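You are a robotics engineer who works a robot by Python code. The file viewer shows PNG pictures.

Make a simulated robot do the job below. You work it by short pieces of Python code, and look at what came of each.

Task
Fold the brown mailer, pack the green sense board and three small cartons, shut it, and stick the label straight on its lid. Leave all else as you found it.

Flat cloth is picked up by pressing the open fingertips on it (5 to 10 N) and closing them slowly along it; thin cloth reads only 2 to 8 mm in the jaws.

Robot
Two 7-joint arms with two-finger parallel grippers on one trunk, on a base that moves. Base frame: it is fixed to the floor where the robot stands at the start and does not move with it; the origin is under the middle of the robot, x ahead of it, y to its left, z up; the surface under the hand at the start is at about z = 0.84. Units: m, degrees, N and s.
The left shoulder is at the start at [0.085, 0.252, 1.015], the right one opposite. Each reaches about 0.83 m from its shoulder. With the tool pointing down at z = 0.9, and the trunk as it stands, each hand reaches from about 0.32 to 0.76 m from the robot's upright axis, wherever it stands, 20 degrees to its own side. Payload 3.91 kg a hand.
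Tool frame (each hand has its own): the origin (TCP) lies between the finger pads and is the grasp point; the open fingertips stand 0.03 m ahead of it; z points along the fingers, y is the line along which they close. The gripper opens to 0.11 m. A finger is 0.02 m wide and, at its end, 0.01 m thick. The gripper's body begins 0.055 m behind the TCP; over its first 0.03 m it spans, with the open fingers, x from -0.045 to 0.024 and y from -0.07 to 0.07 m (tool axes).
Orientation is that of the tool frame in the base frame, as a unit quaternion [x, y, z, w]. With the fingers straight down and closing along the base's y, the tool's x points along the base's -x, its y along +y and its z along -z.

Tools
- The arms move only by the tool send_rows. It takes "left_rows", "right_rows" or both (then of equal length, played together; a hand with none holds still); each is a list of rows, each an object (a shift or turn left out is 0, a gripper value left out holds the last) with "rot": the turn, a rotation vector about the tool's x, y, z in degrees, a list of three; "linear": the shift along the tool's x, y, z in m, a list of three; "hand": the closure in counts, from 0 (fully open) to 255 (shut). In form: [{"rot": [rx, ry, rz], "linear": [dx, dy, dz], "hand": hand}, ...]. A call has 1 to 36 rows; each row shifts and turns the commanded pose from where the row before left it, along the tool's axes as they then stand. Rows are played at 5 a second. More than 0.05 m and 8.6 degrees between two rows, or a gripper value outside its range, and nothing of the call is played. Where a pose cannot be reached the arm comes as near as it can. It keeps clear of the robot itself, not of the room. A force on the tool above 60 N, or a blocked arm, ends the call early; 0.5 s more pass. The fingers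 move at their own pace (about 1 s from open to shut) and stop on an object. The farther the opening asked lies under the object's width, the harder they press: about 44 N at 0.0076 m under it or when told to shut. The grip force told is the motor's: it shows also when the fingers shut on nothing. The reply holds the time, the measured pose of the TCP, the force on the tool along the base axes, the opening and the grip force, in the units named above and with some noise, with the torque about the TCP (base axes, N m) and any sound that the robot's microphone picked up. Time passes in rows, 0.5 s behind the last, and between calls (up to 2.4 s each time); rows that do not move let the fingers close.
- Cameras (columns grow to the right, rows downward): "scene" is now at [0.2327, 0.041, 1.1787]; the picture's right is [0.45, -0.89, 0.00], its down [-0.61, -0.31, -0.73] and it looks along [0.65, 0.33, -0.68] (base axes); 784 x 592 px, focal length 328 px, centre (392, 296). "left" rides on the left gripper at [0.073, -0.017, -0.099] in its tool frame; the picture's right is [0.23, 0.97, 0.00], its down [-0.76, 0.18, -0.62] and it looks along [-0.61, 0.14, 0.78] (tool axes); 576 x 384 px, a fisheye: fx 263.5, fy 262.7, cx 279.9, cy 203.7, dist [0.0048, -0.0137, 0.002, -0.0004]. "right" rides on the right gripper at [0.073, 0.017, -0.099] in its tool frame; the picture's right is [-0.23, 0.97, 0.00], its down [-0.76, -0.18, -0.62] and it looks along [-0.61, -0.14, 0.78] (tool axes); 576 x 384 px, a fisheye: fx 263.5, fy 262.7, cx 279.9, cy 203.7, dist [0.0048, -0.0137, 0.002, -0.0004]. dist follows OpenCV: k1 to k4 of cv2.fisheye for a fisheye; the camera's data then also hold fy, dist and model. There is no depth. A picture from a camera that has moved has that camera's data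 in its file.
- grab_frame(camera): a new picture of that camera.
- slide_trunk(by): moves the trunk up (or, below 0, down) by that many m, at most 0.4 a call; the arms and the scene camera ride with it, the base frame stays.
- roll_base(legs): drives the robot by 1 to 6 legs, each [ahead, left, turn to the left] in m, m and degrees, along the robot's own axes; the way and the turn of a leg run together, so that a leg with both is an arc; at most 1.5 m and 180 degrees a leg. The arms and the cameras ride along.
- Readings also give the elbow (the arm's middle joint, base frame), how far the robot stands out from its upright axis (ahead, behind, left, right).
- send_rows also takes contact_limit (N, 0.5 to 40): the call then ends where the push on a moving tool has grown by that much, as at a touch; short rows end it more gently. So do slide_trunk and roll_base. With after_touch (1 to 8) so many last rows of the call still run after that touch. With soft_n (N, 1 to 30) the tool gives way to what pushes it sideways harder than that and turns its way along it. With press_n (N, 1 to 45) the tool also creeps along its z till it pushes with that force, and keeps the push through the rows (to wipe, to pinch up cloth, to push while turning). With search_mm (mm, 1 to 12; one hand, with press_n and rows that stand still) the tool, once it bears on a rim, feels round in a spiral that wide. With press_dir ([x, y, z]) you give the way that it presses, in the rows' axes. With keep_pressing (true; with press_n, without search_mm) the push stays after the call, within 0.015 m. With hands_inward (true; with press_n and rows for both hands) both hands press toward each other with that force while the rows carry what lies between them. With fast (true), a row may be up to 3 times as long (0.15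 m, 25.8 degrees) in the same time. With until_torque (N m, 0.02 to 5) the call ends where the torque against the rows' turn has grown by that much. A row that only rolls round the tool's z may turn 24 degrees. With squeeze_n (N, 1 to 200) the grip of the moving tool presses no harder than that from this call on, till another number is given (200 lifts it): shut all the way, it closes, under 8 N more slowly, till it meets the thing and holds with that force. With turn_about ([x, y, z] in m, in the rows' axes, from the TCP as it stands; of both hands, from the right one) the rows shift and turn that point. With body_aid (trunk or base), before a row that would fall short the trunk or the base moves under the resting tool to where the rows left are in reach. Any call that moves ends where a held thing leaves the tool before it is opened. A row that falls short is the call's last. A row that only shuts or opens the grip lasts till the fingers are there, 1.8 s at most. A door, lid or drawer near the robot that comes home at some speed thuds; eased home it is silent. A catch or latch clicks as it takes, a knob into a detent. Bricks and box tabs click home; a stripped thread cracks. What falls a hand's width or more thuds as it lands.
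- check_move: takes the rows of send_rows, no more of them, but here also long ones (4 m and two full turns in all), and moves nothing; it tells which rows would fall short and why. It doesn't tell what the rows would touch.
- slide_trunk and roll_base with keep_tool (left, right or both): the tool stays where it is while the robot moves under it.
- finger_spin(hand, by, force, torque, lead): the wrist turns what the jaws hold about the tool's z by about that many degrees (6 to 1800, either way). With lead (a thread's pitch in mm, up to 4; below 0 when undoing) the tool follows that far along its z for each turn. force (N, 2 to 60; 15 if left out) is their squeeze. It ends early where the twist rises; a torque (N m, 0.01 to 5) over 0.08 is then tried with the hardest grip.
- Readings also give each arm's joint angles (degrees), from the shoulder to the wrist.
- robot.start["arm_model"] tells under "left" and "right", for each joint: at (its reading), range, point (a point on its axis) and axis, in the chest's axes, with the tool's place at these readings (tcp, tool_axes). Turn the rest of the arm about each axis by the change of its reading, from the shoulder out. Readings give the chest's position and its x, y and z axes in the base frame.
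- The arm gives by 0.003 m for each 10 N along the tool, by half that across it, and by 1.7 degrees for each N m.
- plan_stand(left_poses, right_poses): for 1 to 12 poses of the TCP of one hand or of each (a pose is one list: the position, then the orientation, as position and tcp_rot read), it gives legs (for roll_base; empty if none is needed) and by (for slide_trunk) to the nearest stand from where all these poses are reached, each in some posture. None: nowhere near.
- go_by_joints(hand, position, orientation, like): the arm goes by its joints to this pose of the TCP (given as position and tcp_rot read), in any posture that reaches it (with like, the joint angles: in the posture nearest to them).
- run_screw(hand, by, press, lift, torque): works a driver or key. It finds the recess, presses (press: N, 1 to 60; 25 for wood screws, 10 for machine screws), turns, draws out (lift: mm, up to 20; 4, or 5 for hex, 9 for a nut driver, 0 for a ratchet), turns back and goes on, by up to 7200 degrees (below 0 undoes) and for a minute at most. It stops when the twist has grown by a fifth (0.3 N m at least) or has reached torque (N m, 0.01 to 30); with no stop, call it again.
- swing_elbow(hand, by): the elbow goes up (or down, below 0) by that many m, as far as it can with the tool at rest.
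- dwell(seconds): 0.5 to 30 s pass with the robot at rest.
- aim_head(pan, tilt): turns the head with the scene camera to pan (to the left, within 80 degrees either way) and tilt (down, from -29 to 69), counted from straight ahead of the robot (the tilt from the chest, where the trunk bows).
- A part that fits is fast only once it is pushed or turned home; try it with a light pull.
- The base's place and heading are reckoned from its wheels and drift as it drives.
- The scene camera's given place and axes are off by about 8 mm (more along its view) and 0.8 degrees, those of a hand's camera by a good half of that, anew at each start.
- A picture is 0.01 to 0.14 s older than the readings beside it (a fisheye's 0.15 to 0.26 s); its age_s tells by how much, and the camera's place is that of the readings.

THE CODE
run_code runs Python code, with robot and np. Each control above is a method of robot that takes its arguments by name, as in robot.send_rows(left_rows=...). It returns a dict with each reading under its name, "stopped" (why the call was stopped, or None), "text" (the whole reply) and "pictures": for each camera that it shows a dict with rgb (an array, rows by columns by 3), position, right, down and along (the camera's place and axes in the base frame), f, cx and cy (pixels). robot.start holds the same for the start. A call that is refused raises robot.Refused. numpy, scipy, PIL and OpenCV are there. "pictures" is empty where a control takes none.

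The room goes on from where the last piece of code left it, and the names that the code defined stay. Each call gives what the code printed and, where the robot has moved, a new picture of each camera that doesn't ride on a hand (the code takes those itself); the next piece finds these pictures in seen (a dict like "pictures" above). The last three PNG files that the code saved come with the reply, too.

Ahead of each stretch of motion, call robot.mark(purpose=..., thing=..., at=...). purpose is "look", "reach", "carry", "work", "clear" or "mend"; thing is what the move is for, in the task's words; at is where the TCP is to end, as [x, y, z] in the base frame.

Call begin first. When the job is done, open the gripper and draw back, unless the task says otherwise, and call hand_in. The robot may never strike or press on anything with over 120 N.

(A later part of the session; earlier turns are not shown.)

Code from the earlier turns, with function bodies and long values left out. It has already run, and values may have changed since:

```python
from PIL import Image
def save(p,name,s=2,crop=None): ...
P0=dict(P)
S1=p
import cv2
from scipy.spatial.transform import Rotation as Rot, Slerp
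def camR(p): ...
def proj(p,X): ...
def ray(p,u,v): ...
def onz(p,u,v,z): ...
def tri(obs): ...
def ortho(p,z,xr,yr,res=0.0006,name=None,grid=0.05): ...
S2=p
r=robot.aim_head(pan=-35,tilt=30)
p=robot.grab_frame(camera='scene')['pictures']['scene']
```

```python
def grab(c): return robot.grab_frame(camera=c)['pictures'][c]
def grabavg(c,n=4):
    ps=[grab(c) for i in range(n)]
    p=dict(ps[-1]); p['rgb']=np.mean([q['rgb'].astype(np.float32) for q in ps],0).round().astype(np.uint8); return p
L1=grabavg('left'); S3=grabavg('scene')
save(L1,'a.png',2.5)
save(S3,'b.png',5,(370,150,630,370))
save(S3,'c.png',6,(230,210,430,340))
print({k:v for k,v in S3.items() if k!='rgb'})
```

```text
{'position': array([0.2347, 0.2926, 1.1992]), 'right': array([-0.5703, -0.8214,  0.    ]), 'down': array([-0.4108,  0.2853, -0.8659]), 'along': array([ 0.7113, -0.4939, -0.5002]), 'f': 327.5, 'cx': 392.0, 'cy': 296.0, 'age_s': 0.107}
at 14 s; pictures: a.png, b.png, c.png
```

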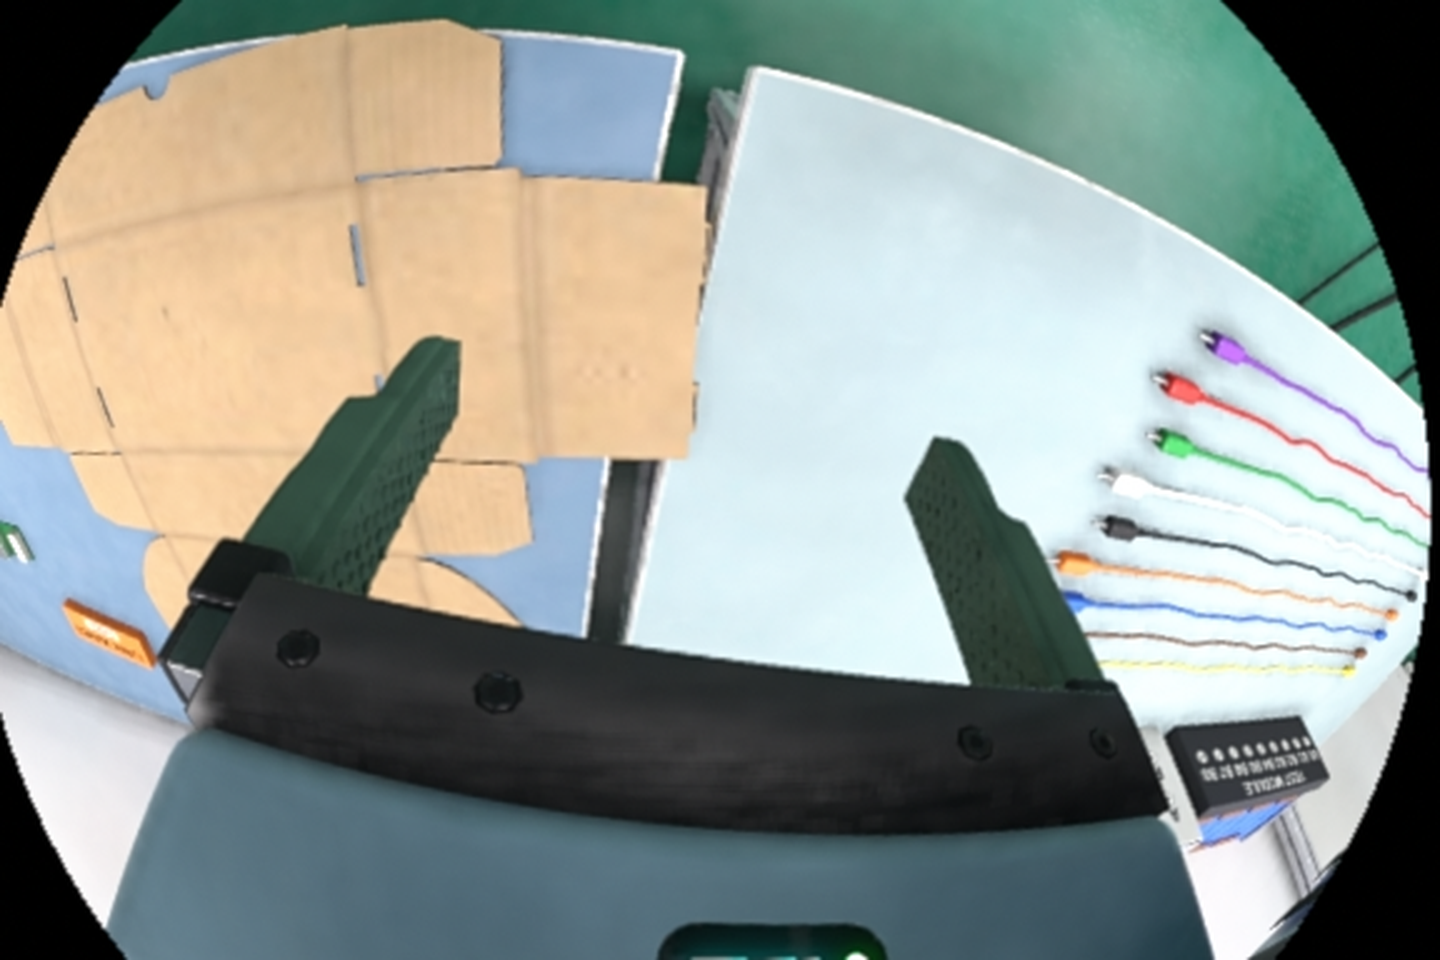

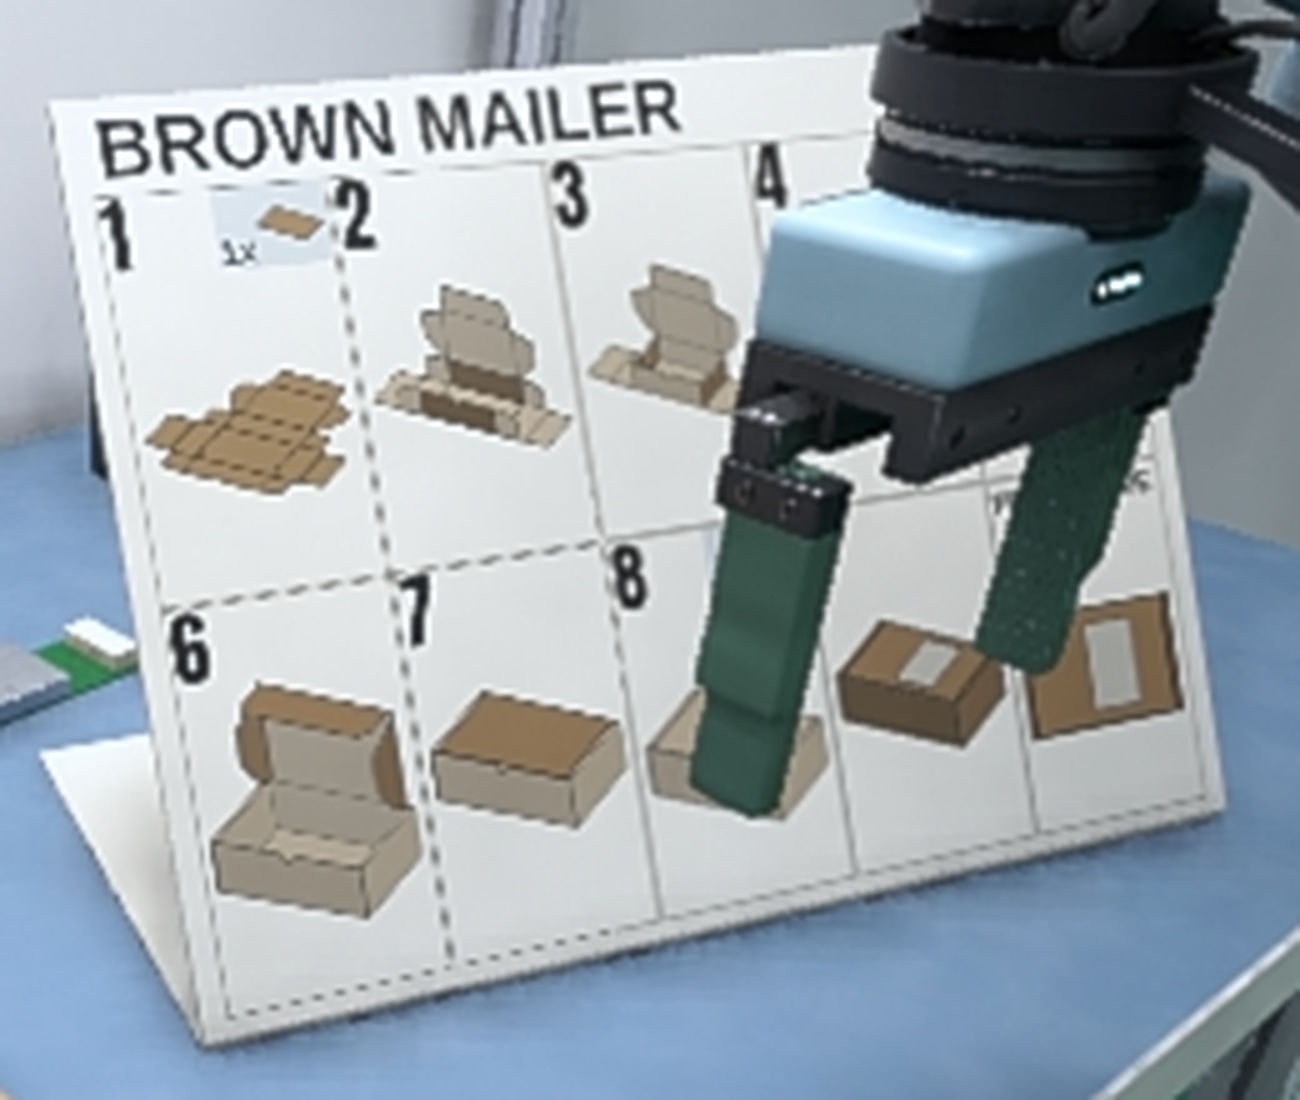

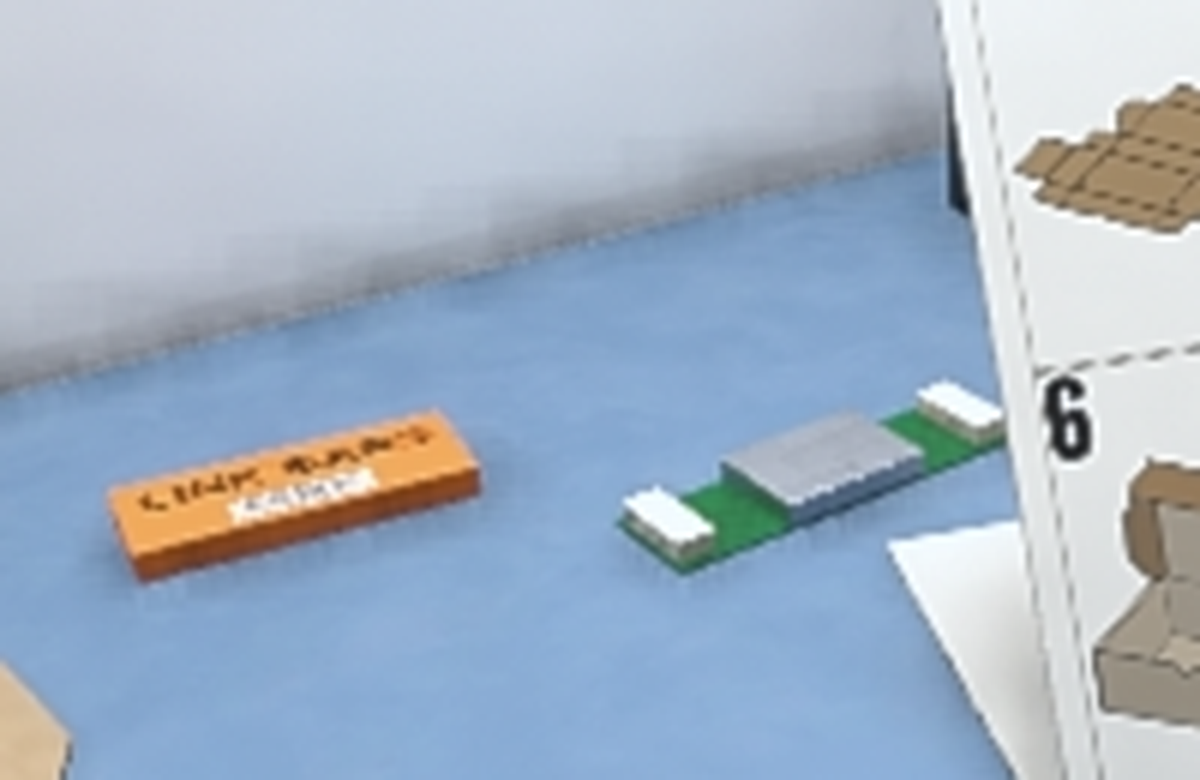

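```python
robot.mark(purpose='look',thing='brown mailer blank',at=[0.4295,-0.0737,1.0129])
r=robot.aim_head(pan=5,tilt=45); R_=r
S4=grabavg('scene',6); R1=grabavg('right')
print({k:v for k,v in S4.items() if k!='rgb'})
ortho(S4,0.84,(0.33,1.0),(0.05,0.73),0.0005,'a.png')
save(S4,'b.png',2)
```

```text
{'position': array([0.2414, 0.3573, 1.1745]), 'right': array([ 0.0902, -0.9959,  0.    ]), 'down': array([-0.7032, -0.0637, -0.7082]), 'along': array([ 0.7053,  0.0638, -0.706 ]), 'f': 327.5, 'cx': 392.0, 'cy': 296.0, 'age_s': 0.105}
at 15 s; pictures: scene, a.png, b.png
```

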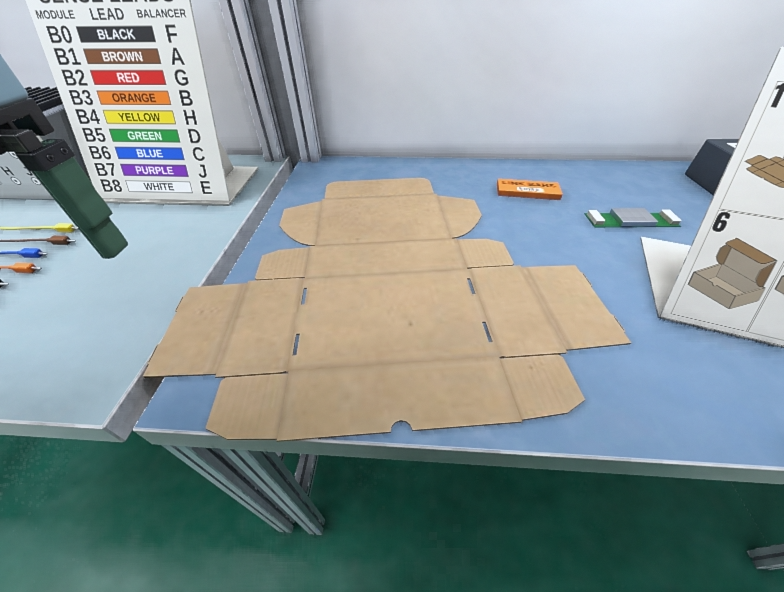

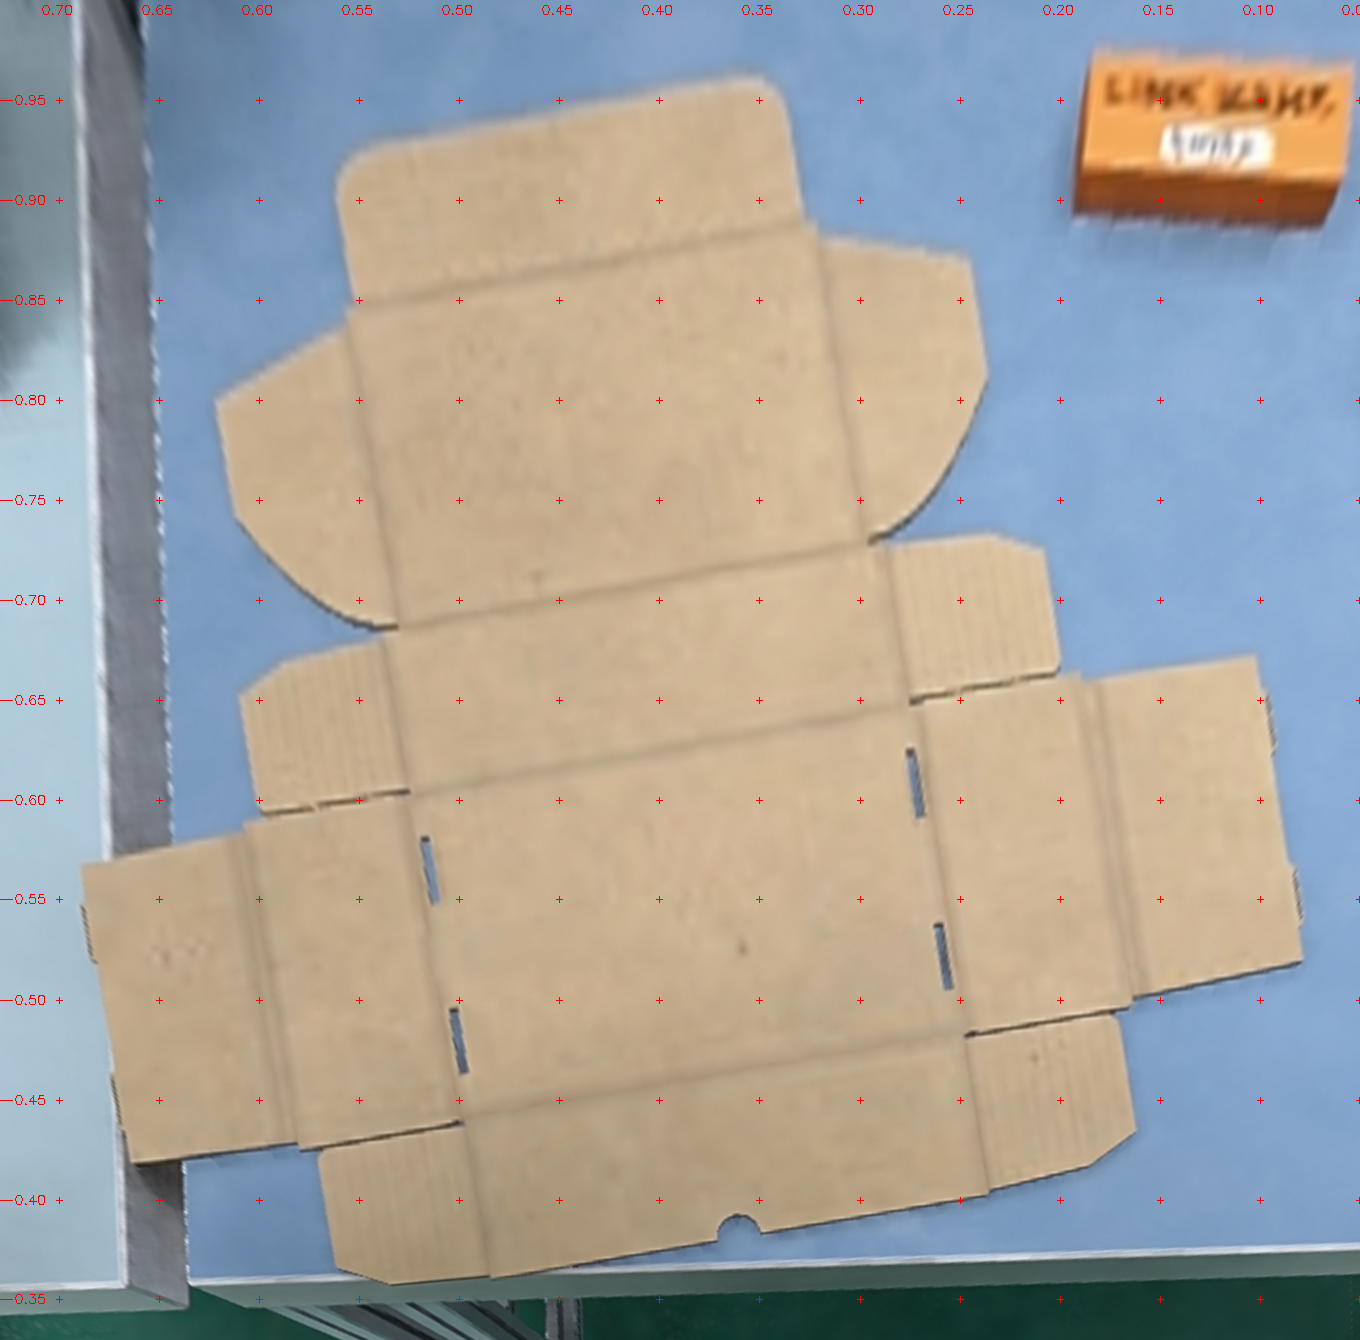

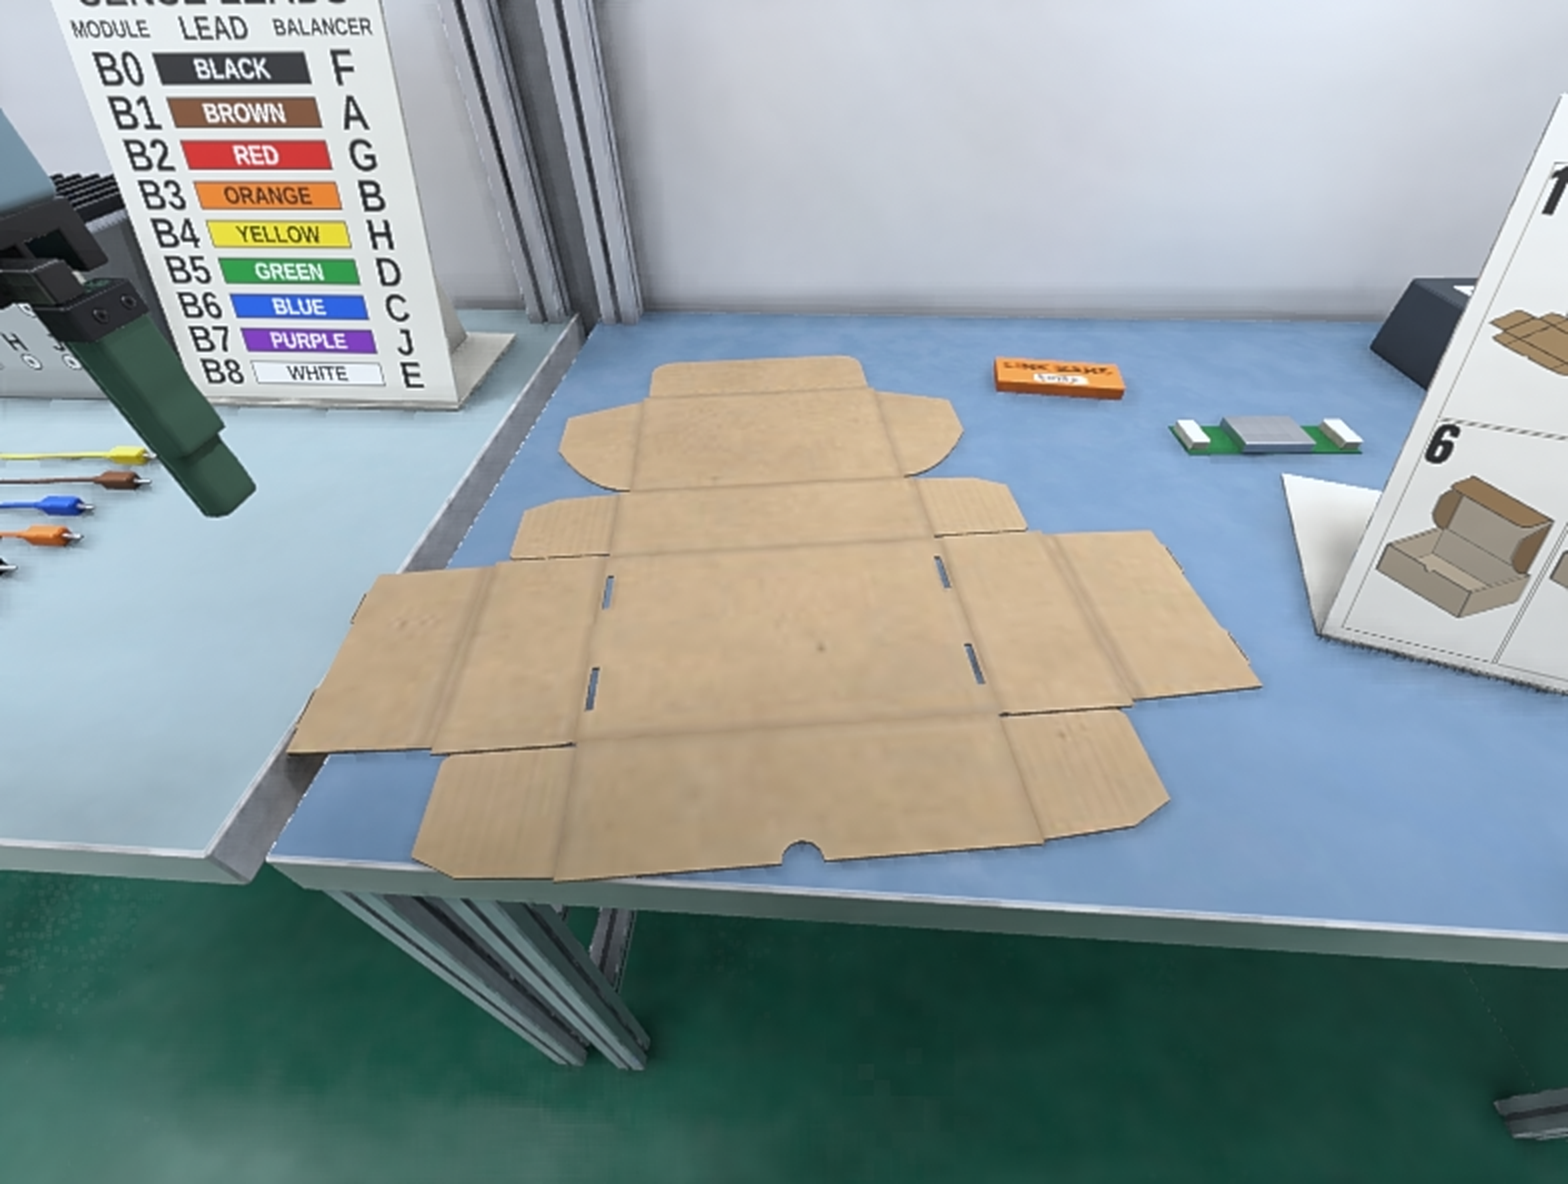

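```python
from scipy.optimize import least_squares
def o2w(c,r,x1=1.0,y1=0.73,res=0.0005,z=0.84): return np.array([x1-r*res,y1-c*res,z])
feat={'RIf':(1301,962),'RIb':(1256,657),'LIf':(131,1163),'LIb':(82,866),'sRN':(943,957),'sRF':(915,784),'sLN':(459,1041),'sLF':(430,870),'spot':(742,948),
'FWr':(989,1193),'FWl':(491,1277),'eFR1':(1136,1131),'eFL1':(336,1268),'notch':(738,1222),'slitFR':(968,1035),'slitFL':(461,1123),'slitBR':(912,702),'slitBL':(407,791),
'eBR1':(1044,550),'eBL1':(240,696),'dR0':(872,540),'dL0':(396,627),'dR1':(970,259),'dL1':(215,401),'tR':(775,88),'tL':(345,162),'oFR':(1122,1012),'oFL':(310,1150),'oBR':(1062,672),'oBL':(258,816)}
FW={k:o2w(*v) for k,v in feat.items()}
def patch(p,X,h,res=0.0005):
    n=int(round(h/res)); g=np.arange(-n,n+1)*res
    Xg,Yg=np.meshgrid(X[0]-g,X[1]-g,indexing='ij')
    uv=proj(p,np.stack([Xg.ravel(),Yg.ravel(),np.full(Xg.size,X[2])],1)).astype(np.float32)
    im=cv2.remap(p['rgb'],uv[:,0].reshape(Xg.shape),uv[:,1].reshape(Xg.shape),cv2.INTER_CUBIC).astype(np.float32)
    s=im.sum(2)+1
    return cv2.GaussianBlur(((im[...,0]-im[...,2])/s*300+0.15*s/3).astype(np.float32),(0,0),1.2)
def match(pref,p,X,h=0.016,sr=0.03,res=0.0005,Xg=None):
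    Xg=X if Xg is None else Xg
    t=patch(pref,X,h,res); im=patch(p,Xg,h+sr,res)
    m=cv2.matchTemplate(im,t,cv2.TM_CCOEFF_NORMED); i,j=np.unravel_index(m.argmax(),m.shape); sc=m[i,j]
    if not(0<i<m.shape[0]-1 and 0<j<m.shape[1]-1): return None,0
    di=0.5*(m[i-1,j]-m[i+1,j])/(m[i-1,j]-2*sc+m[i+1,j]); dj=0.5*(m[i,j-1]-m[i,j+1])/(m[i,j-1]-2*sc+m[i,j+1])
    n=(m.shape[0]-1)/2
    return Xg+np.array([-(i+di-n)*res,-(j+dj-n)*res,0]),sc
views={'S4':(S4,'scene',1),'S3':(S3,'scene',1),'L1':(L1,'left',1),'R1':(R1,'right',1),'S0':(P0['scene'],'scene',0),'S1':(S1,'scene',0),'S2':(S2,'scene',0),'L0':(P0['left'],'left',0),'R0':(P0['right'],'right',0)}
OBS=[]
for vn,(p,c,st) in views.items():
    out=[]
    for k,X in FW.items():
        uv=proj(p,X)[0]; H,W=p['rgb'].shape[:2]
        if not(8<uv[0]<W-8 and 8<uv[1]<H-8): continue
        Y,sc=match(S4,p,X)
        if sc>0.9:
            OBS.append((vn,k,proj(p,Y)[0])); out.append(f"{k}:{(Y-X)[0]*1e3:.0f},{(Y-X)[1]*1e3:.0f}")
    print(vn,' '.join(out))
```

```text
S4 RIf:-0,0 RIb:0,-0 LIf:0,0 LIb:0,0 sRN:-0,-0 sRF:0,-0 sLN:0,0 sLF:-0,-0 spot:-0,-0 FWr:0,0 FWl:0,-0 eFR1:-0,-0 eFL1:0,0 notch:-0,0 slitFR:0,-0 slitFL:-0,-0 slitBR:0,-0 slitBL:0,-0 eBR1:0,-0 eBL1:0,-0 dR0:0,0 dL0:0,0 dR1:0,-0 dL1:0,-0 tR:0,-0 tL:0,-0 oFR:0,-0 oFL:-0,-0 oBR:0,0 oBL:-0,0
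S3 RIf:-10,8 RIb:-13,8 sRN:-10,5 sRF:-12,5 FWr:-7,6 eFR1:-8,7 slitBR:-13,5 eBR1:-15,6 dR0:-15,4 dR1:-20,5 tR:-24,3 tL:-23,-4 oFR:-9,7 oBR:-13,6
L1 LIb:-8,2 sLN:-5,3 FWl:-1,-28 notch:-4,3 eBR1:-16,8 eBL1:-12,1 dR0:-17,9 dL0:-12,3 dR1:-30,6 oFL:-4,2 oBR:-13,9 oBL:-9,2
R1 RIf:-5,23 FWr:-2,18 eFR1:-3,21 dR0:-7,20 tR:-16,24 tL:-5,26 oFR:-4,21 oBR:-7,22
S0 RIf:1,15 RIb:1,16 LIf:6,7 LIb:6,10 sRN:2,12 sRF:2,13 sLN:5,9 sLF:3,10 FWr:3,10 FWl:4,8 eFR1:2,13 eFL1:5,9 notch:3,9 eBR1:2,15 eBL1:6,12 dR0:4,12 dR1:2,16 tR:4,16 tL:8,16 oFR:2,13 oFL:5,9 oBR:2,14 oBL:5,11
S1 RIf:-11,16 RIb:-15,16 eBR1:-16,11 dR0:-15,6 dR1:-22,10 tR:-24,6 oFR:-9,12 oBR:-14,11
S2 RIf:11,19 LIf:18,29 sRN:14,19 sRF:16,20 sLN:17,24 sLF:20,26 FWr:12,16 FWl:14,22 eFR1:11,18 eFL1:15,25 notch:13,19 dR0:19,19 dL0:24,29 oFR:12,18 oFL:17,27 oBR:15,19
L0 RIf:-9,19 LIf:-3,2 LIb:-9,-1 sRN:-9,13 sRF:-13,13 sLN:-6,6 FWr:-4,13 FWl:-2,8 eFR1:-5,16 eFL1:-1,7 notch:-3,10 slitBR:-15,13 eBR1:-20,16 dL0:-16,3 oFR:-8,16 oFL:-4,5 oBR:-16,16
R0 RIf:-7,23 sRF:-6,18 FWr:-2,18 eFR1:-3,20 dR0:-8,17 dL1:-3,16 tR:-18,24 tL:-6,20 oFR:-5,20 oBR:-8,20
at 15 s; pictures: none, as the robot has not moved
```

```python
CAL={'scene':np.zeros(6),'left':np.zeros(6),'right':np.zeros(6)}
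def fix(p,c,cal=None,odo=None):
    e=(CAL if cal is None else cal)[c]; R=camR(p); pos=p['position']+R@e[:3]; R=R@Rot.from_rotvec(e[3:]).as_matrix()
    if odo is not None:
        Rz=Rot.from_rotvec([0,0,odo[2]]).as_matrix(); pos=Rz@pos+np.array([odo[0],odo[1],0]); R=Rz@R
    q=dict(p); q['position']=pos; q['right'],q['down'],q['along']=R.T; return q
OBS=[o for o in OBS if not(o[0]=='L1' and o[1] in('FWl','dR1')) and not(o[0]=='R1' and o[1]=='tL')]
keys=[k for k in FW if sum(o[1]==k for o in OBS)>=3]
def unpack(x):
    cal={'scene':x[0:6],'left':x[6:12],'right':x[12:18]}; odo=x[18:21]; z=x[21]; X=x[22:].reshape(-1,3); return cal,odo,z,X
def resid(x,zs=0.002):
    cal,odo,z,X=unpack(x); out=[]
    for vn,(p,c,st) in views.items():
        q=fix(p,c,cal,None if st else odo); oo=[o for o in OBS if o[0]==vn and o[1] in keys]
        if not oo: continue
        out.append(((proj(q,X[[keys.index(o[1]) for o in oo]])-np.array([o[2] for o in oo]))/0.5).ravel())
    out+= [cal['scene'][:3]/0.006,cal['scene'][3:]/0.01,cal['left'][:3]/0.003,cal['left'][3:]/0.006,cal['right'][:3]/0.003,cal['right'][3:]/0.006,odo/np.array([0.01,0.015,0.015]),[(z-0.842)/0.005],(X[:,2]-z)/zs]
    return np.concatenate(out)
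x0=np.concatenate([np.zeros(21),[0.842],np.array([FW[k] for k in keys]).ravel()])
sol=least_squares(resid,x0,loss='soft_l1',x_scale=0.003)
cal,odo,z,X=unpack(sol.x); np.set_printoptions(precision=4,suppress=True,linewidth=150)
print(cal,odo,z,np.sqrt(np.mean(sol.fun**2)))
for k,xx in zip(keys,X): print(k,xx)
```

```text
{'scene': array([-0.0035,  0.0011,  0.0069, -0.0104, -0.0121,  0.0055]), 'left': array([-0.0027, -0.0035, -0.0023, -0.0093,  0.0064,  0.0028]), 'right': array([ 0.0028, -0.0035,  0.0003,  0.0005, -0.0031, -0.0033])} [ 0.0014 -0.0014  0.003 ] 0.8435080386636735 0.4207459842264731
RIf [0.5075 0.1011 0.8435]
RIb [0.651  0.1243 0.8438]
LIf [0.4133 0.6662 0.8429]
LIb [0.5565 0.6895 0.8432]
sRN [0.5107 0.2712 0.8435]
sRF [0.5932 0.2852 0.8432]
sLN [0.4714 0.5046 0.8436]
sLF [0.5529 0.5186 0.8438]
FWr [0.3986 0.2482 0.8427]
FWl [0.3579 0.4894 0.8433]
eFR1 [0.4274 0.1785 0.8437]
eFL1 [0.3621 0.5653 0.8437]
notch [0.3842 0.369  0.8435]
slitBR [0.6318 0.2869 0.8435]
eBR1 [0.702  0.2248 0.844 ]
eBL1 [0.6364 0.6107 0.8441]
dR0 [0.7105 0.3061 0.8424]
dL0 [0.6696 0.5355 0.8435]
dR1 [0.8388 0.2611 0.8435]
tR [0.918  0.3539 0.8442]
tL [0.8893 0.5593 0.8437]
oFR [0.4843 0.1856 0.8435]
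oFL [0.4187 0.5773 0.8441]
oBR [0.6459 0.2156 0.8431]
oBL [0.5799 0.6027 0.8437]
at 15 s; pictures: none, as the robot has not moved
```

```python
CAL={k:v.copy() for k,v in cal.items()}; ODO0=odo.copy(); XB=dict(zip(keys,X))
ctr=(XB['sRN']+XB['sRF']+XB['sLN']+XB['sLF'])/4
dv=(XB['LIf']+XB['LIb']-XB['RIf']-XB['RIb']); yaw0=np.arctan2(-dv[0],dv[1])
print(ctr,np.degrees(yaw0))
BOX=dict(c=np.array([ctr[0],ctr[1],0.842]),yaw=yaw0)
def BR(): return Rot.from_rotvec([0,0,BOX['yaw']])
def B(u,v=None,z=None):
    a=np.array([u,v,z],float) if v is not None else np.asarray(u,float)
    return BOX['c']+BR().apply(a)
def toB(X): return BR().inv().apply(np.asarray(X)-BOX['c'])
def orthoB(p,z,ur,vr,res=0.0005,name=None,grid=0.05):
    q=dict(p); R=BR().inv(); q['position']=toB(p['position'])
    for k in('right','down','along'): q[k]=R.apply(p[k])
    return ortho(q,z,ur,vr,res,name,grid)
def G(c,n=3): return fix(grabavg(c,n),c)
orthoB(fix(S4,'scene'),0.0015,(-0.18,0.42),(-0.31,0.31),0.0004,'a.png',0.02);
```

```text
[0.532  0.3949 0.8435] 9.482960807709947
at 15 s; pictures: a.png
```

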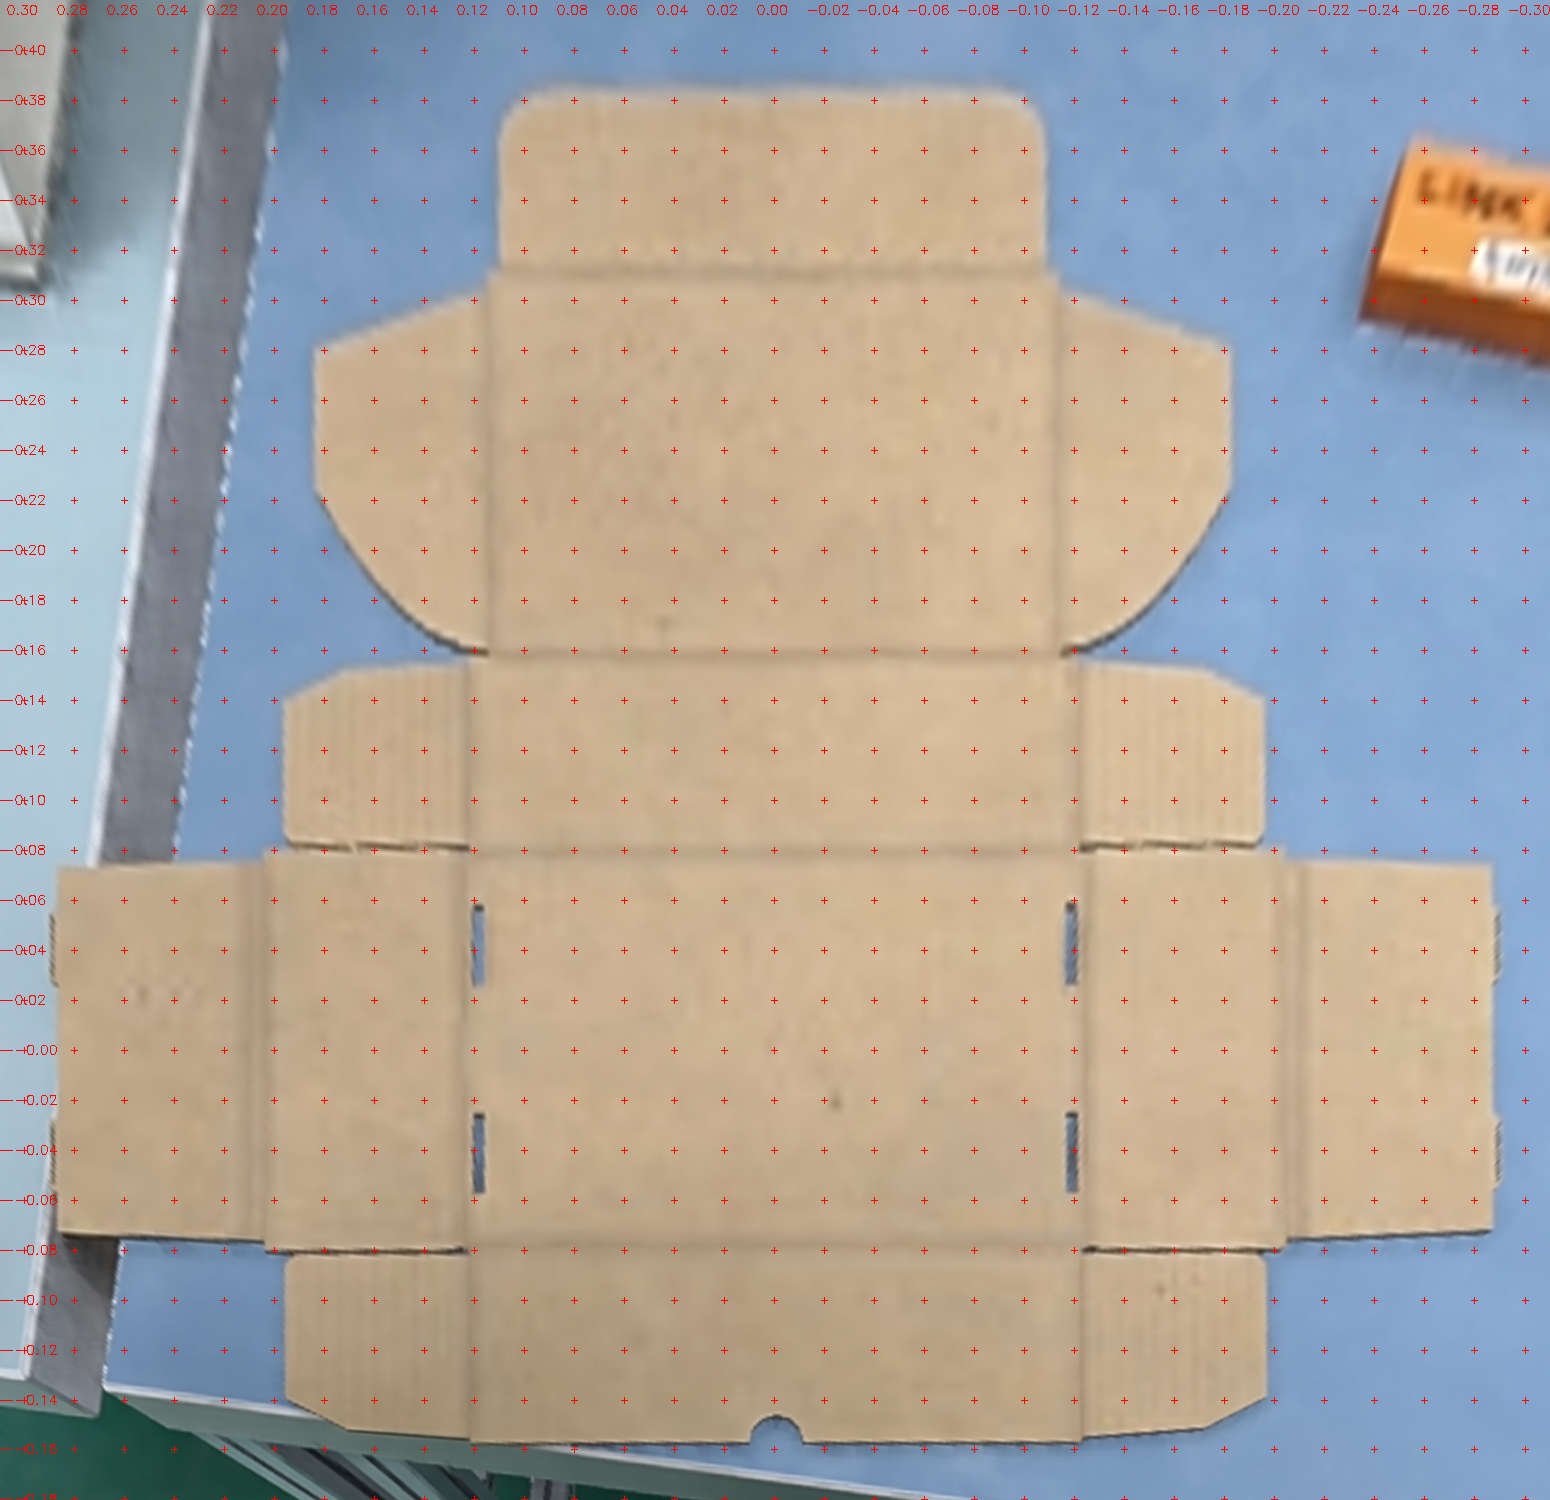

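```python
AM=robot.start['arm_model']
def fk(side,q,st=None):
    st=st or ST; m=AM[side]; Rc=np.array(st['chest axes']).T; pc=np.array(st['chest position'])
    R=np.eye(3); t=np.zeros(3); pts=[]
    for i in range(7):
        a=np.array(m['axis'][i]); a=a/np.linalg.norm(a); p=np.array(m['point'][i]); pts.append(R@p+t)
        Ri=Rot.from_rotvec(a*np.radians(q[i]-m['at'][i])).as_matrix()
        t=R@(p-Ri@p)+t; R=R@Ri
    tcp=R@np.array(m['tcp'])+t; Rt=R@np.array(m['tool_axes']).T
    return pc+Rc@tcp, Rc@Rt, np.array([pc+Rc@p for p in pts])
ST=R_
print(fk('right',ST['right_joint angles']))
DOWN=Rot.from_quat([0,1,0,0])
def ori(yaw=0,tu=0,tv=0,box=True):
    # yaw about vertical; then tip leans toward +u by tu and toward +v by tv (degrees)
    R=Rot.from_euler('z',yaw,degrees=True)*DOWN
    R=Rot.from_rotvec(np.radians([tv,-tu,0]))*R
    return BR()*R if box else R
def pose(side,st=None):
    st=st or ST; return np.array(st[side+'_position']),Rot.from_quat(st[side+'_tcp_rot'])
def rows_from(p0,R0,seq):
    rows=[]; p,R=np.array(p0),R0
    for (p1,R1,h) in seq:
        row={'rot':[float(a) for a in np.degrees((R.inv()*R1).as_rotvec())],'linear':[float(a) for a in R.inv().apply(p1-p)]}
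        if h is not None: row['hand']=int(round(h))
        rows.append(row); p,R=p1,R1
    return rows
def chk(side,wps,st=None):
    p,R=pose(side,st)
    r=robot.check_move(**{side+'_rows':rows_from(p,R,[(np.array(w[0]),w[1],None) for w in wps])})
    return r['text']
def P7(p,R): return [float(a) for a in list(p)+list(R.as_quat())]
e=[onz(fix(S4,'scene'),u/2,v/2,0.842) for u,v in[(272,855),(1000,897),(1560,932),(595,325),(1322,632),(1282,475)]]; print(np.array(e))
print(chk('right',[([0.4,0.2,0.98],ori(-90,0,0,False)),([0.35,0.33,0.86],ori(-90,25,0,False))]))
print(robot.plan_stand(right_poses=[P7([0.37,0.34,0.87],ori(-90,25,0,False)),P7([0.5,0.34,0.91],ori(-90,0,0,False))],left_poses=[P7([0.56,0.56,0.875],ori(0,0,0,False))])['text'])
```

```text
(array([ 0.4296, -0.0721,  1.0113]), array([[-1.    , -0.0044, -0.0001],
       [-0.0045,  1.    , -0.0004],
       [ 0.0001, -0.0004, -1.    ]]), array([[ 0.0864,  0.1676,  1.0136],
       [ 0.0867,  0.0976,  1.0136],
       [ 0.1113,  0.0014,  1.0241],
       [ 0.1938, -0.2151,  1.0627],
       [ 0.2792, -0.1864,  1.1121],
       [ 0.4295, -0.072 ,  1.2013],
       [ 0.4295, -0.072 ,  1.1464]]))
[[ 0.3571  0.6365  0.842 ]
 [ 0.3695  0.2733  0.842 ]
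 [ 0.3769  0.0214  0.842 ]
 [ 0.9846  0.659   0.842 ]
 [ 0.5571  0.0429  0.842 ]
 [ 0.7352 -0.006   0.842 ]]
every row is in reach
legs: []
by: 0.0
at 15 s; pictures: scene
```

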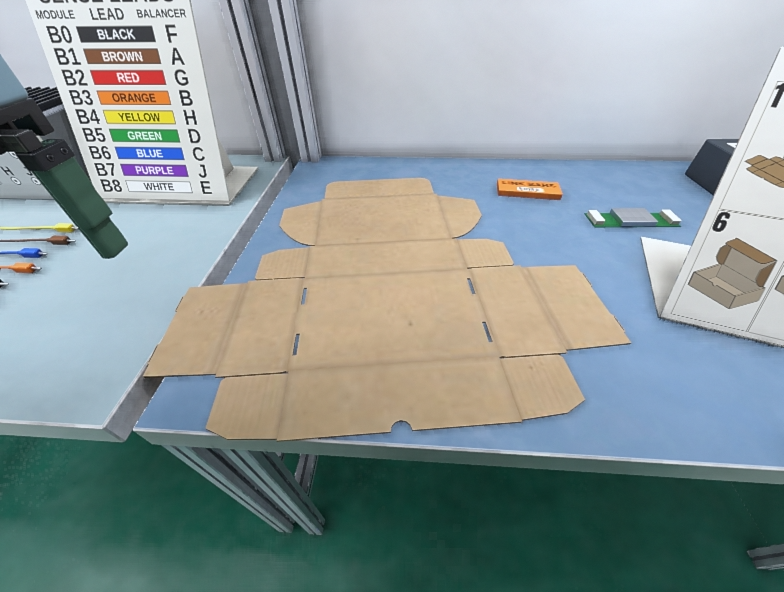

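```python
def Hc(w): return float(np.clip(255*(1-w/0.11),0,255))
HAND={'left':0,'right':0}
def dense(p0,R0,h0,wps,blend):
    pts=[(np.array(p0,float),R0,h0)]
    for w in wps:
        h=w[2] if len(w)>2 and w[2] is not None else pts[-1][2]
        pts.append((np.array(w[0],float),w[1],h))
    s=[0.]
    for a,b in zip(pts[:-1],pts[1:]):
        s.append(s[-1]+max(np.linalg.norm(b[0]-a[0]),np.degrees((a[1].inv()*b[1]).magnitude())*0.05/11,abs(b[2]-a[2])*0.05/255,1e-4))
    s=np.array(s); N=400; g=np.linspace(0,s[-1],N)
    Pp=np.stack([np.interp(g,s,[p[0][i] for p in pts]) for i in range(3)],1)
    Hh=np.interp(g,s,[p[2] for p in pts])
    Q=Slerp(s,Rot.from_quat([p[1].as_quat() for p in pts]))(np.clip(g,0,s[-1])).as_quat()
    for i in range(1,N):
        if Q[i]@Q[i-1]<0: Q[i]*=-1
    k=int(min(blend/s[-1]*N,N//3))
    if k>0 and len(pts)>2:
        def sm(A):
            E=np.concatenate([2*A[0]-A[k:0:-1],A,2*A[-1]-A[-2:-k-2:-1]]); w=np.hanning(2*k+3)[1:-1]; w/=w.sum()
            return np.stack([np.convolve(E[:,i],w,'valid') for i in range(A.shape[1])],1)
        Pp=sm(Pp); Q=sm(Q)
    return s[-1],Pp,Q,Hh
def ease(n,a=0.25):
    t=np.linspace(0,1,1001); v=np.minimum(1,np.minimum(t,1-t)/a+0.15); c=np.concatenate([[0],np.cumsum((v[1:]+v[:-1])/2)]); c/=c[-1]
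    return np.interp(np.arange(1,n+1)/n,t,c)
def plan(left=None,right=None,v=0.15,blend=0.03,start=None,n=None):
    D={}
    for side,w in(('left',left),('right',right)):
        if w:
            p,R=(start or {}).get(side) or pose(side); D[side]=(p,R)+dense(p,R,HAND[side],w,blend)
    n=n or max(2,int(np.ceil(max(d[2] for d in D.values())/(v*0.2)*1.25)))
    f=ease(n); out={}; seqs={}
    for side,(p,R,L,Pp,Q,Hh) in D.items():
        g=np.linspace(0,1,len(Pp)); seq=[]
        for x in f:
            seq.append((np.array([np.interp(x,g,Pp[:,i]) for i in range(3)]),Rot.from_quat([np.interp(x,g,Q[:,i]) for i in range(4)]),np.interp(x,g,Hh)))
        out[side+'_rows']=rows_from(p,R,seq); seqs[side]=seq
    return out,seqs
def show(r,sides=('left','right')):
    if r['stopped']: print('STOPPED:',r['stopped'])
    for s in sides:
        print(s,'p',r[s+'_position'],'B',toB(r[s+'_position']).round(4),'F',r[s+'_force'],'T',r[s+'_torque'],'w',r[s+'_width'],'g',r[s+'_grip_force'],'q',r[s+'_joint angles'])
    known=('time_s','left_','right_','trunk travel','robot x','stands out','chest ','head pan')
    ex=[l for l in r['text'].split('\n') if not l.startswith(known)]
    if ex: print('   >>',' | '.join(ex))
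CMD={}
def send(rows,quiet=False,**kw):
    global ST
    n=len(next(iter(rows.values())))
    for i in range(0,n,36):
        r=robot.send_rows(**{k:v[i:i+36] for k,v in rows.items()},**kw); ST=r
        for k,v in rows.items():
            hs=[x['hand'] for x in v[i:i+36] if 'hand' in x]
            if hs: HAND[k[:-5]]=hs[-1]
        if r['stopped']: break
    if not quiet: show(r,[k[:-5] for k in rows])
    return r
def check(rows):
    n=len(next(iter(rows.values())))
    if n>36:
        k=int(np.ceil(n/36)); new={}
        for key,v in rows.items():
            o=[]
            for i in range(0,n,k):
                p=np.zeros(3); R=Rot.identity()
                for x in v[i:i+k]: p=p+R.apply(x['linear']); R=R*Rot.from_rotvec(np.radians(x['rot']))
                o.append({'linear':[float(a) for a in p],'rot':[float(a) for a in np.degrees(R.as_rotvec())]})
            new[key]=o
        rows=new
    return robot.check_move(**rows)['text']
def move(left=None,right=None,v=0.15,blend=0.03,start=None,n=None,force=False,still=0,quiet=False,**kw):
    rows,seqs=plan(left,right,v,blend,start,n)
    t=check(rows)
    if 'every row is in reach' not in t:
        print('CHECK:',t)
        if not force: raise RuntimeError('not in reach')
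    for k in rows: rows[k]+= [{'linear':[0,0,0]} for i in range(still)]
    r=send(rows,quiet,**kw)
    for s,q in seqs.items(): CMD[s]=(q[-1][0],q[-1][1])
    return r
def mark(purpose,thing,at): robot.mark(purpose=purpose,thing=thing,at=[float(a) for a in at])
print(chk('right',[([0.4,0.2,0.98],ori(-90,0,0,False)),([0.25,0.33,0.86],ori(-90,25,0,False))]))
pl=B(0.03,0.14,0.0015+0.03)
mark('reach','brown mailer blank',pl)
move(left=[(pl+[0,0,0.06],ori(0)),(pl+[0,0,0.012],ori(0))],right=[([0.41,0.20,0.97],ori(-88,8,0,False))],v=0.17)
L2=G('left'); R2=G('right')
move(left=[(pl+[0,0,-0.008],ori(0))],v=0.02,contact_limit=4)
save(L2,'a.png'); save(R2,'b.png')
```

```text
right hand would fall short: row 2 (row 2: the arm would meet the robot's body; short by 0.097 m and 10.0 degrees; the last pose is in reach with the trunk moved by 0.15 m; with body_aid the robot looks for a place from which the rows are in reach)
left p [0.537, 0.5384, 0.8865] B [0.0285 0.1407 0.0445] F [0.2, -0.1, 0.1] T [0.01, -0.04, -0.03] w 0.1098 g 0.1 q [132.6, 39.5, -89.7, 99.5, 96.8, -93.9, 69.3]
right p [0.4093, 0.2, 0.9686] B [-0.1532 -0.172   0.1266] F [-0.3, 0.3, 0.1] T [0.02, -0.02, 0.0] w 0.11 g 0.1 q [151.1, 42.0, -90.1, 126.1, -72.1, 91.7, -7.2]
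   >> left joints allow a turn about the tool's z of: [240.0, -100.0] | right joints allow a turn about the tool's z of: [180.0, -170.0]
STOPPED: stopped in row 6 (left hand): the force on the tool changed by as much as was asked; the commanded pose now lies on the row's line, as far along as the tool got
left p [0.5383, 0.5373, 0.8725] B [0.0296 0.1394 0.0305] F [0.4, 0.4, 0.5] T [0.01, -0.03, -0.04] w 0.1098 g 0.1 q [131.3, 39.0, -90.1, 99.1, 95.4, -93.0, 69.6]
   >> left joints allow a turn about the tool's z of: [240.0, -100.0] | stopped in row 6 (left hand): the force on the tool changed by as much as was asked; the commanded pose now lies on the row's line, as far along as the tool got
at 20 s; pictures: scene, a.png, b.png
```

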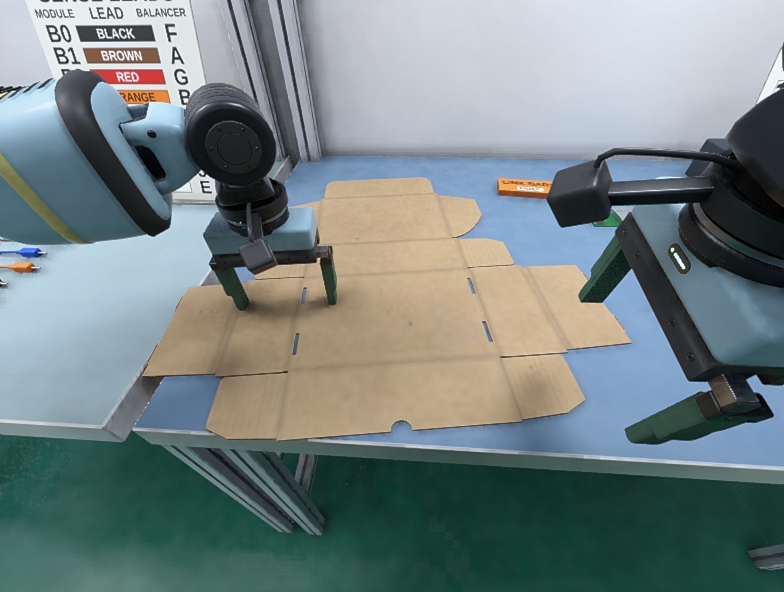

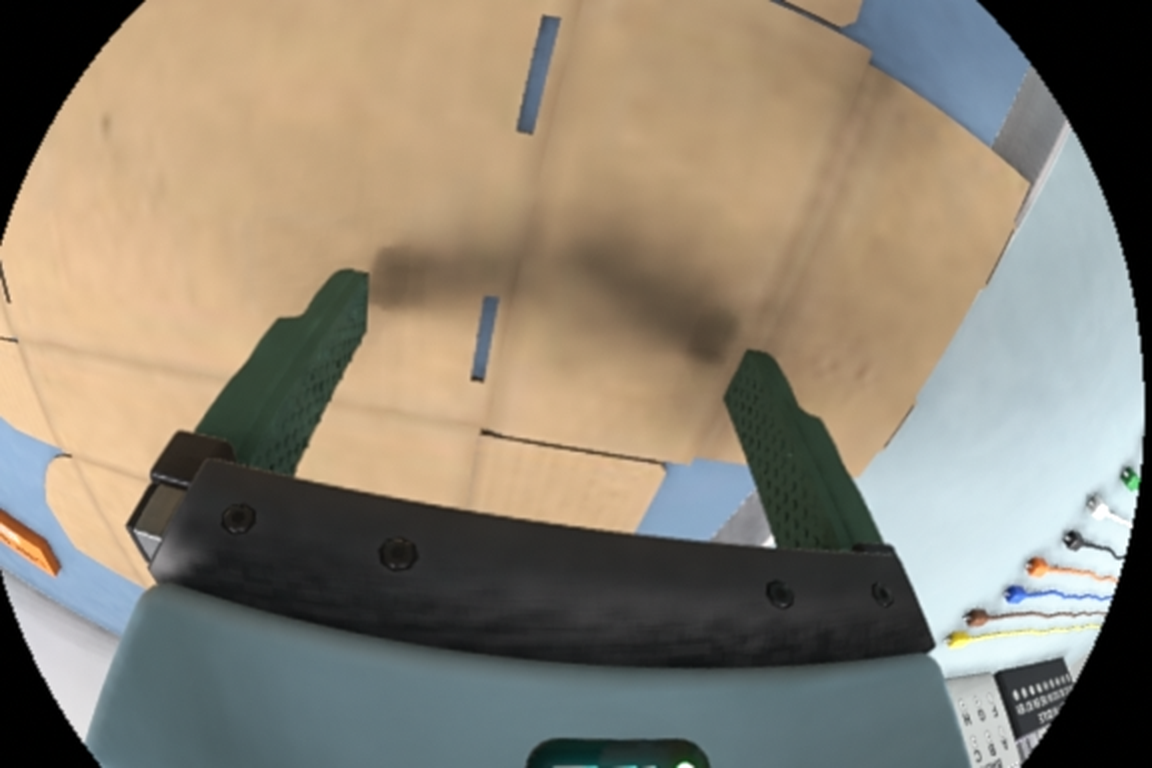

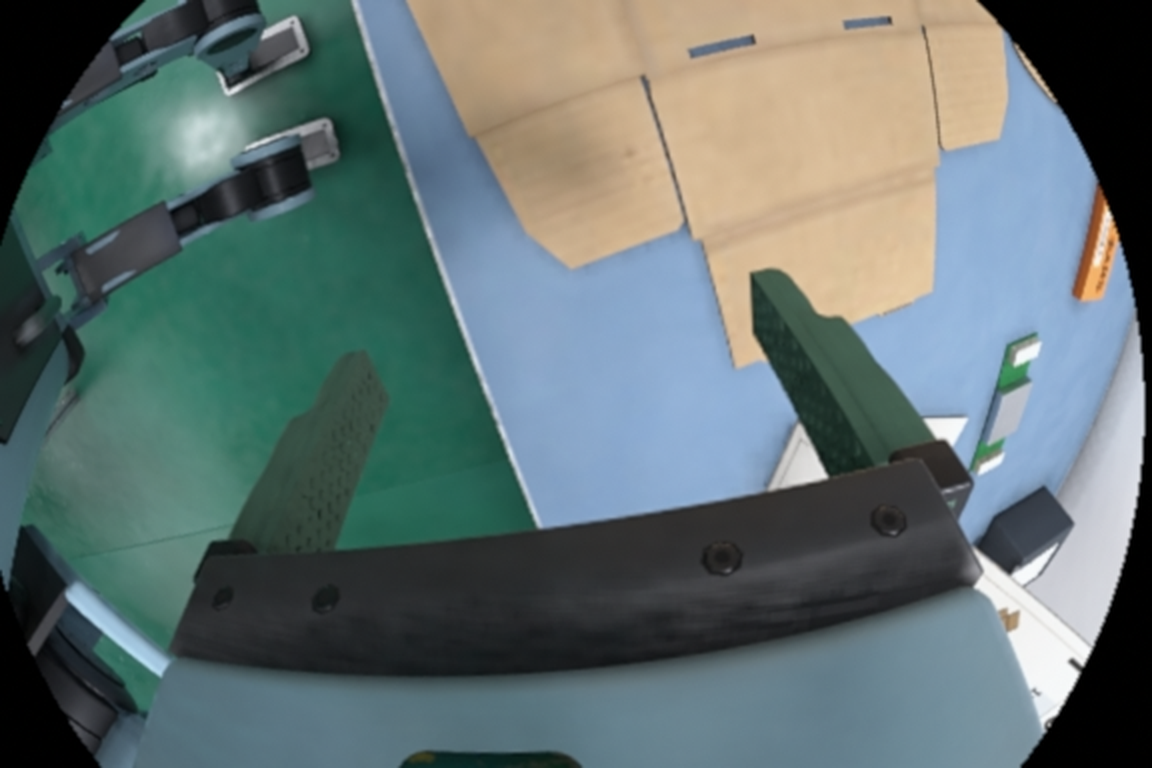

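```python
BOX['c'][2]=0.841
p,R=pose('left'); rel=toB(p)
old=dict(BOX); BOX=dict(c=np.array([0.491,0.41,0.841]),yaw=np.radians(2.0))
tgt=B(rel)
mark('carry','brown mailer blank',tgt)
rows,seq=plan(left=[(tgt,ori(0))],v=0.04)
rows['left_rows']=[{'linear':[0,0,0]}]*4+rows['left_rows']
r=send(rows,press_n=12,keep_pressing=True)
S=G('scene'); orthoB(S,0.0015,(-0.2,0.42),(-0.33,0.33),0.0005,'a.png',0.04);
```

```text
left p [0.5188, 0.549, 0.8735] B [0.0326 0.1379 0.0325] F [5.9, -4.6, 11.0] T [0.08, -0.09, -0.07] w 0.1095 g 0.0 q [131.0, 42.9, -89.2, 104.9, 94.9, -93.2, 64.2]
   >> left joints allow a turn about the tool's z of: [230.0, -110.0]
at 23 s; pictures: scene, a.png
```

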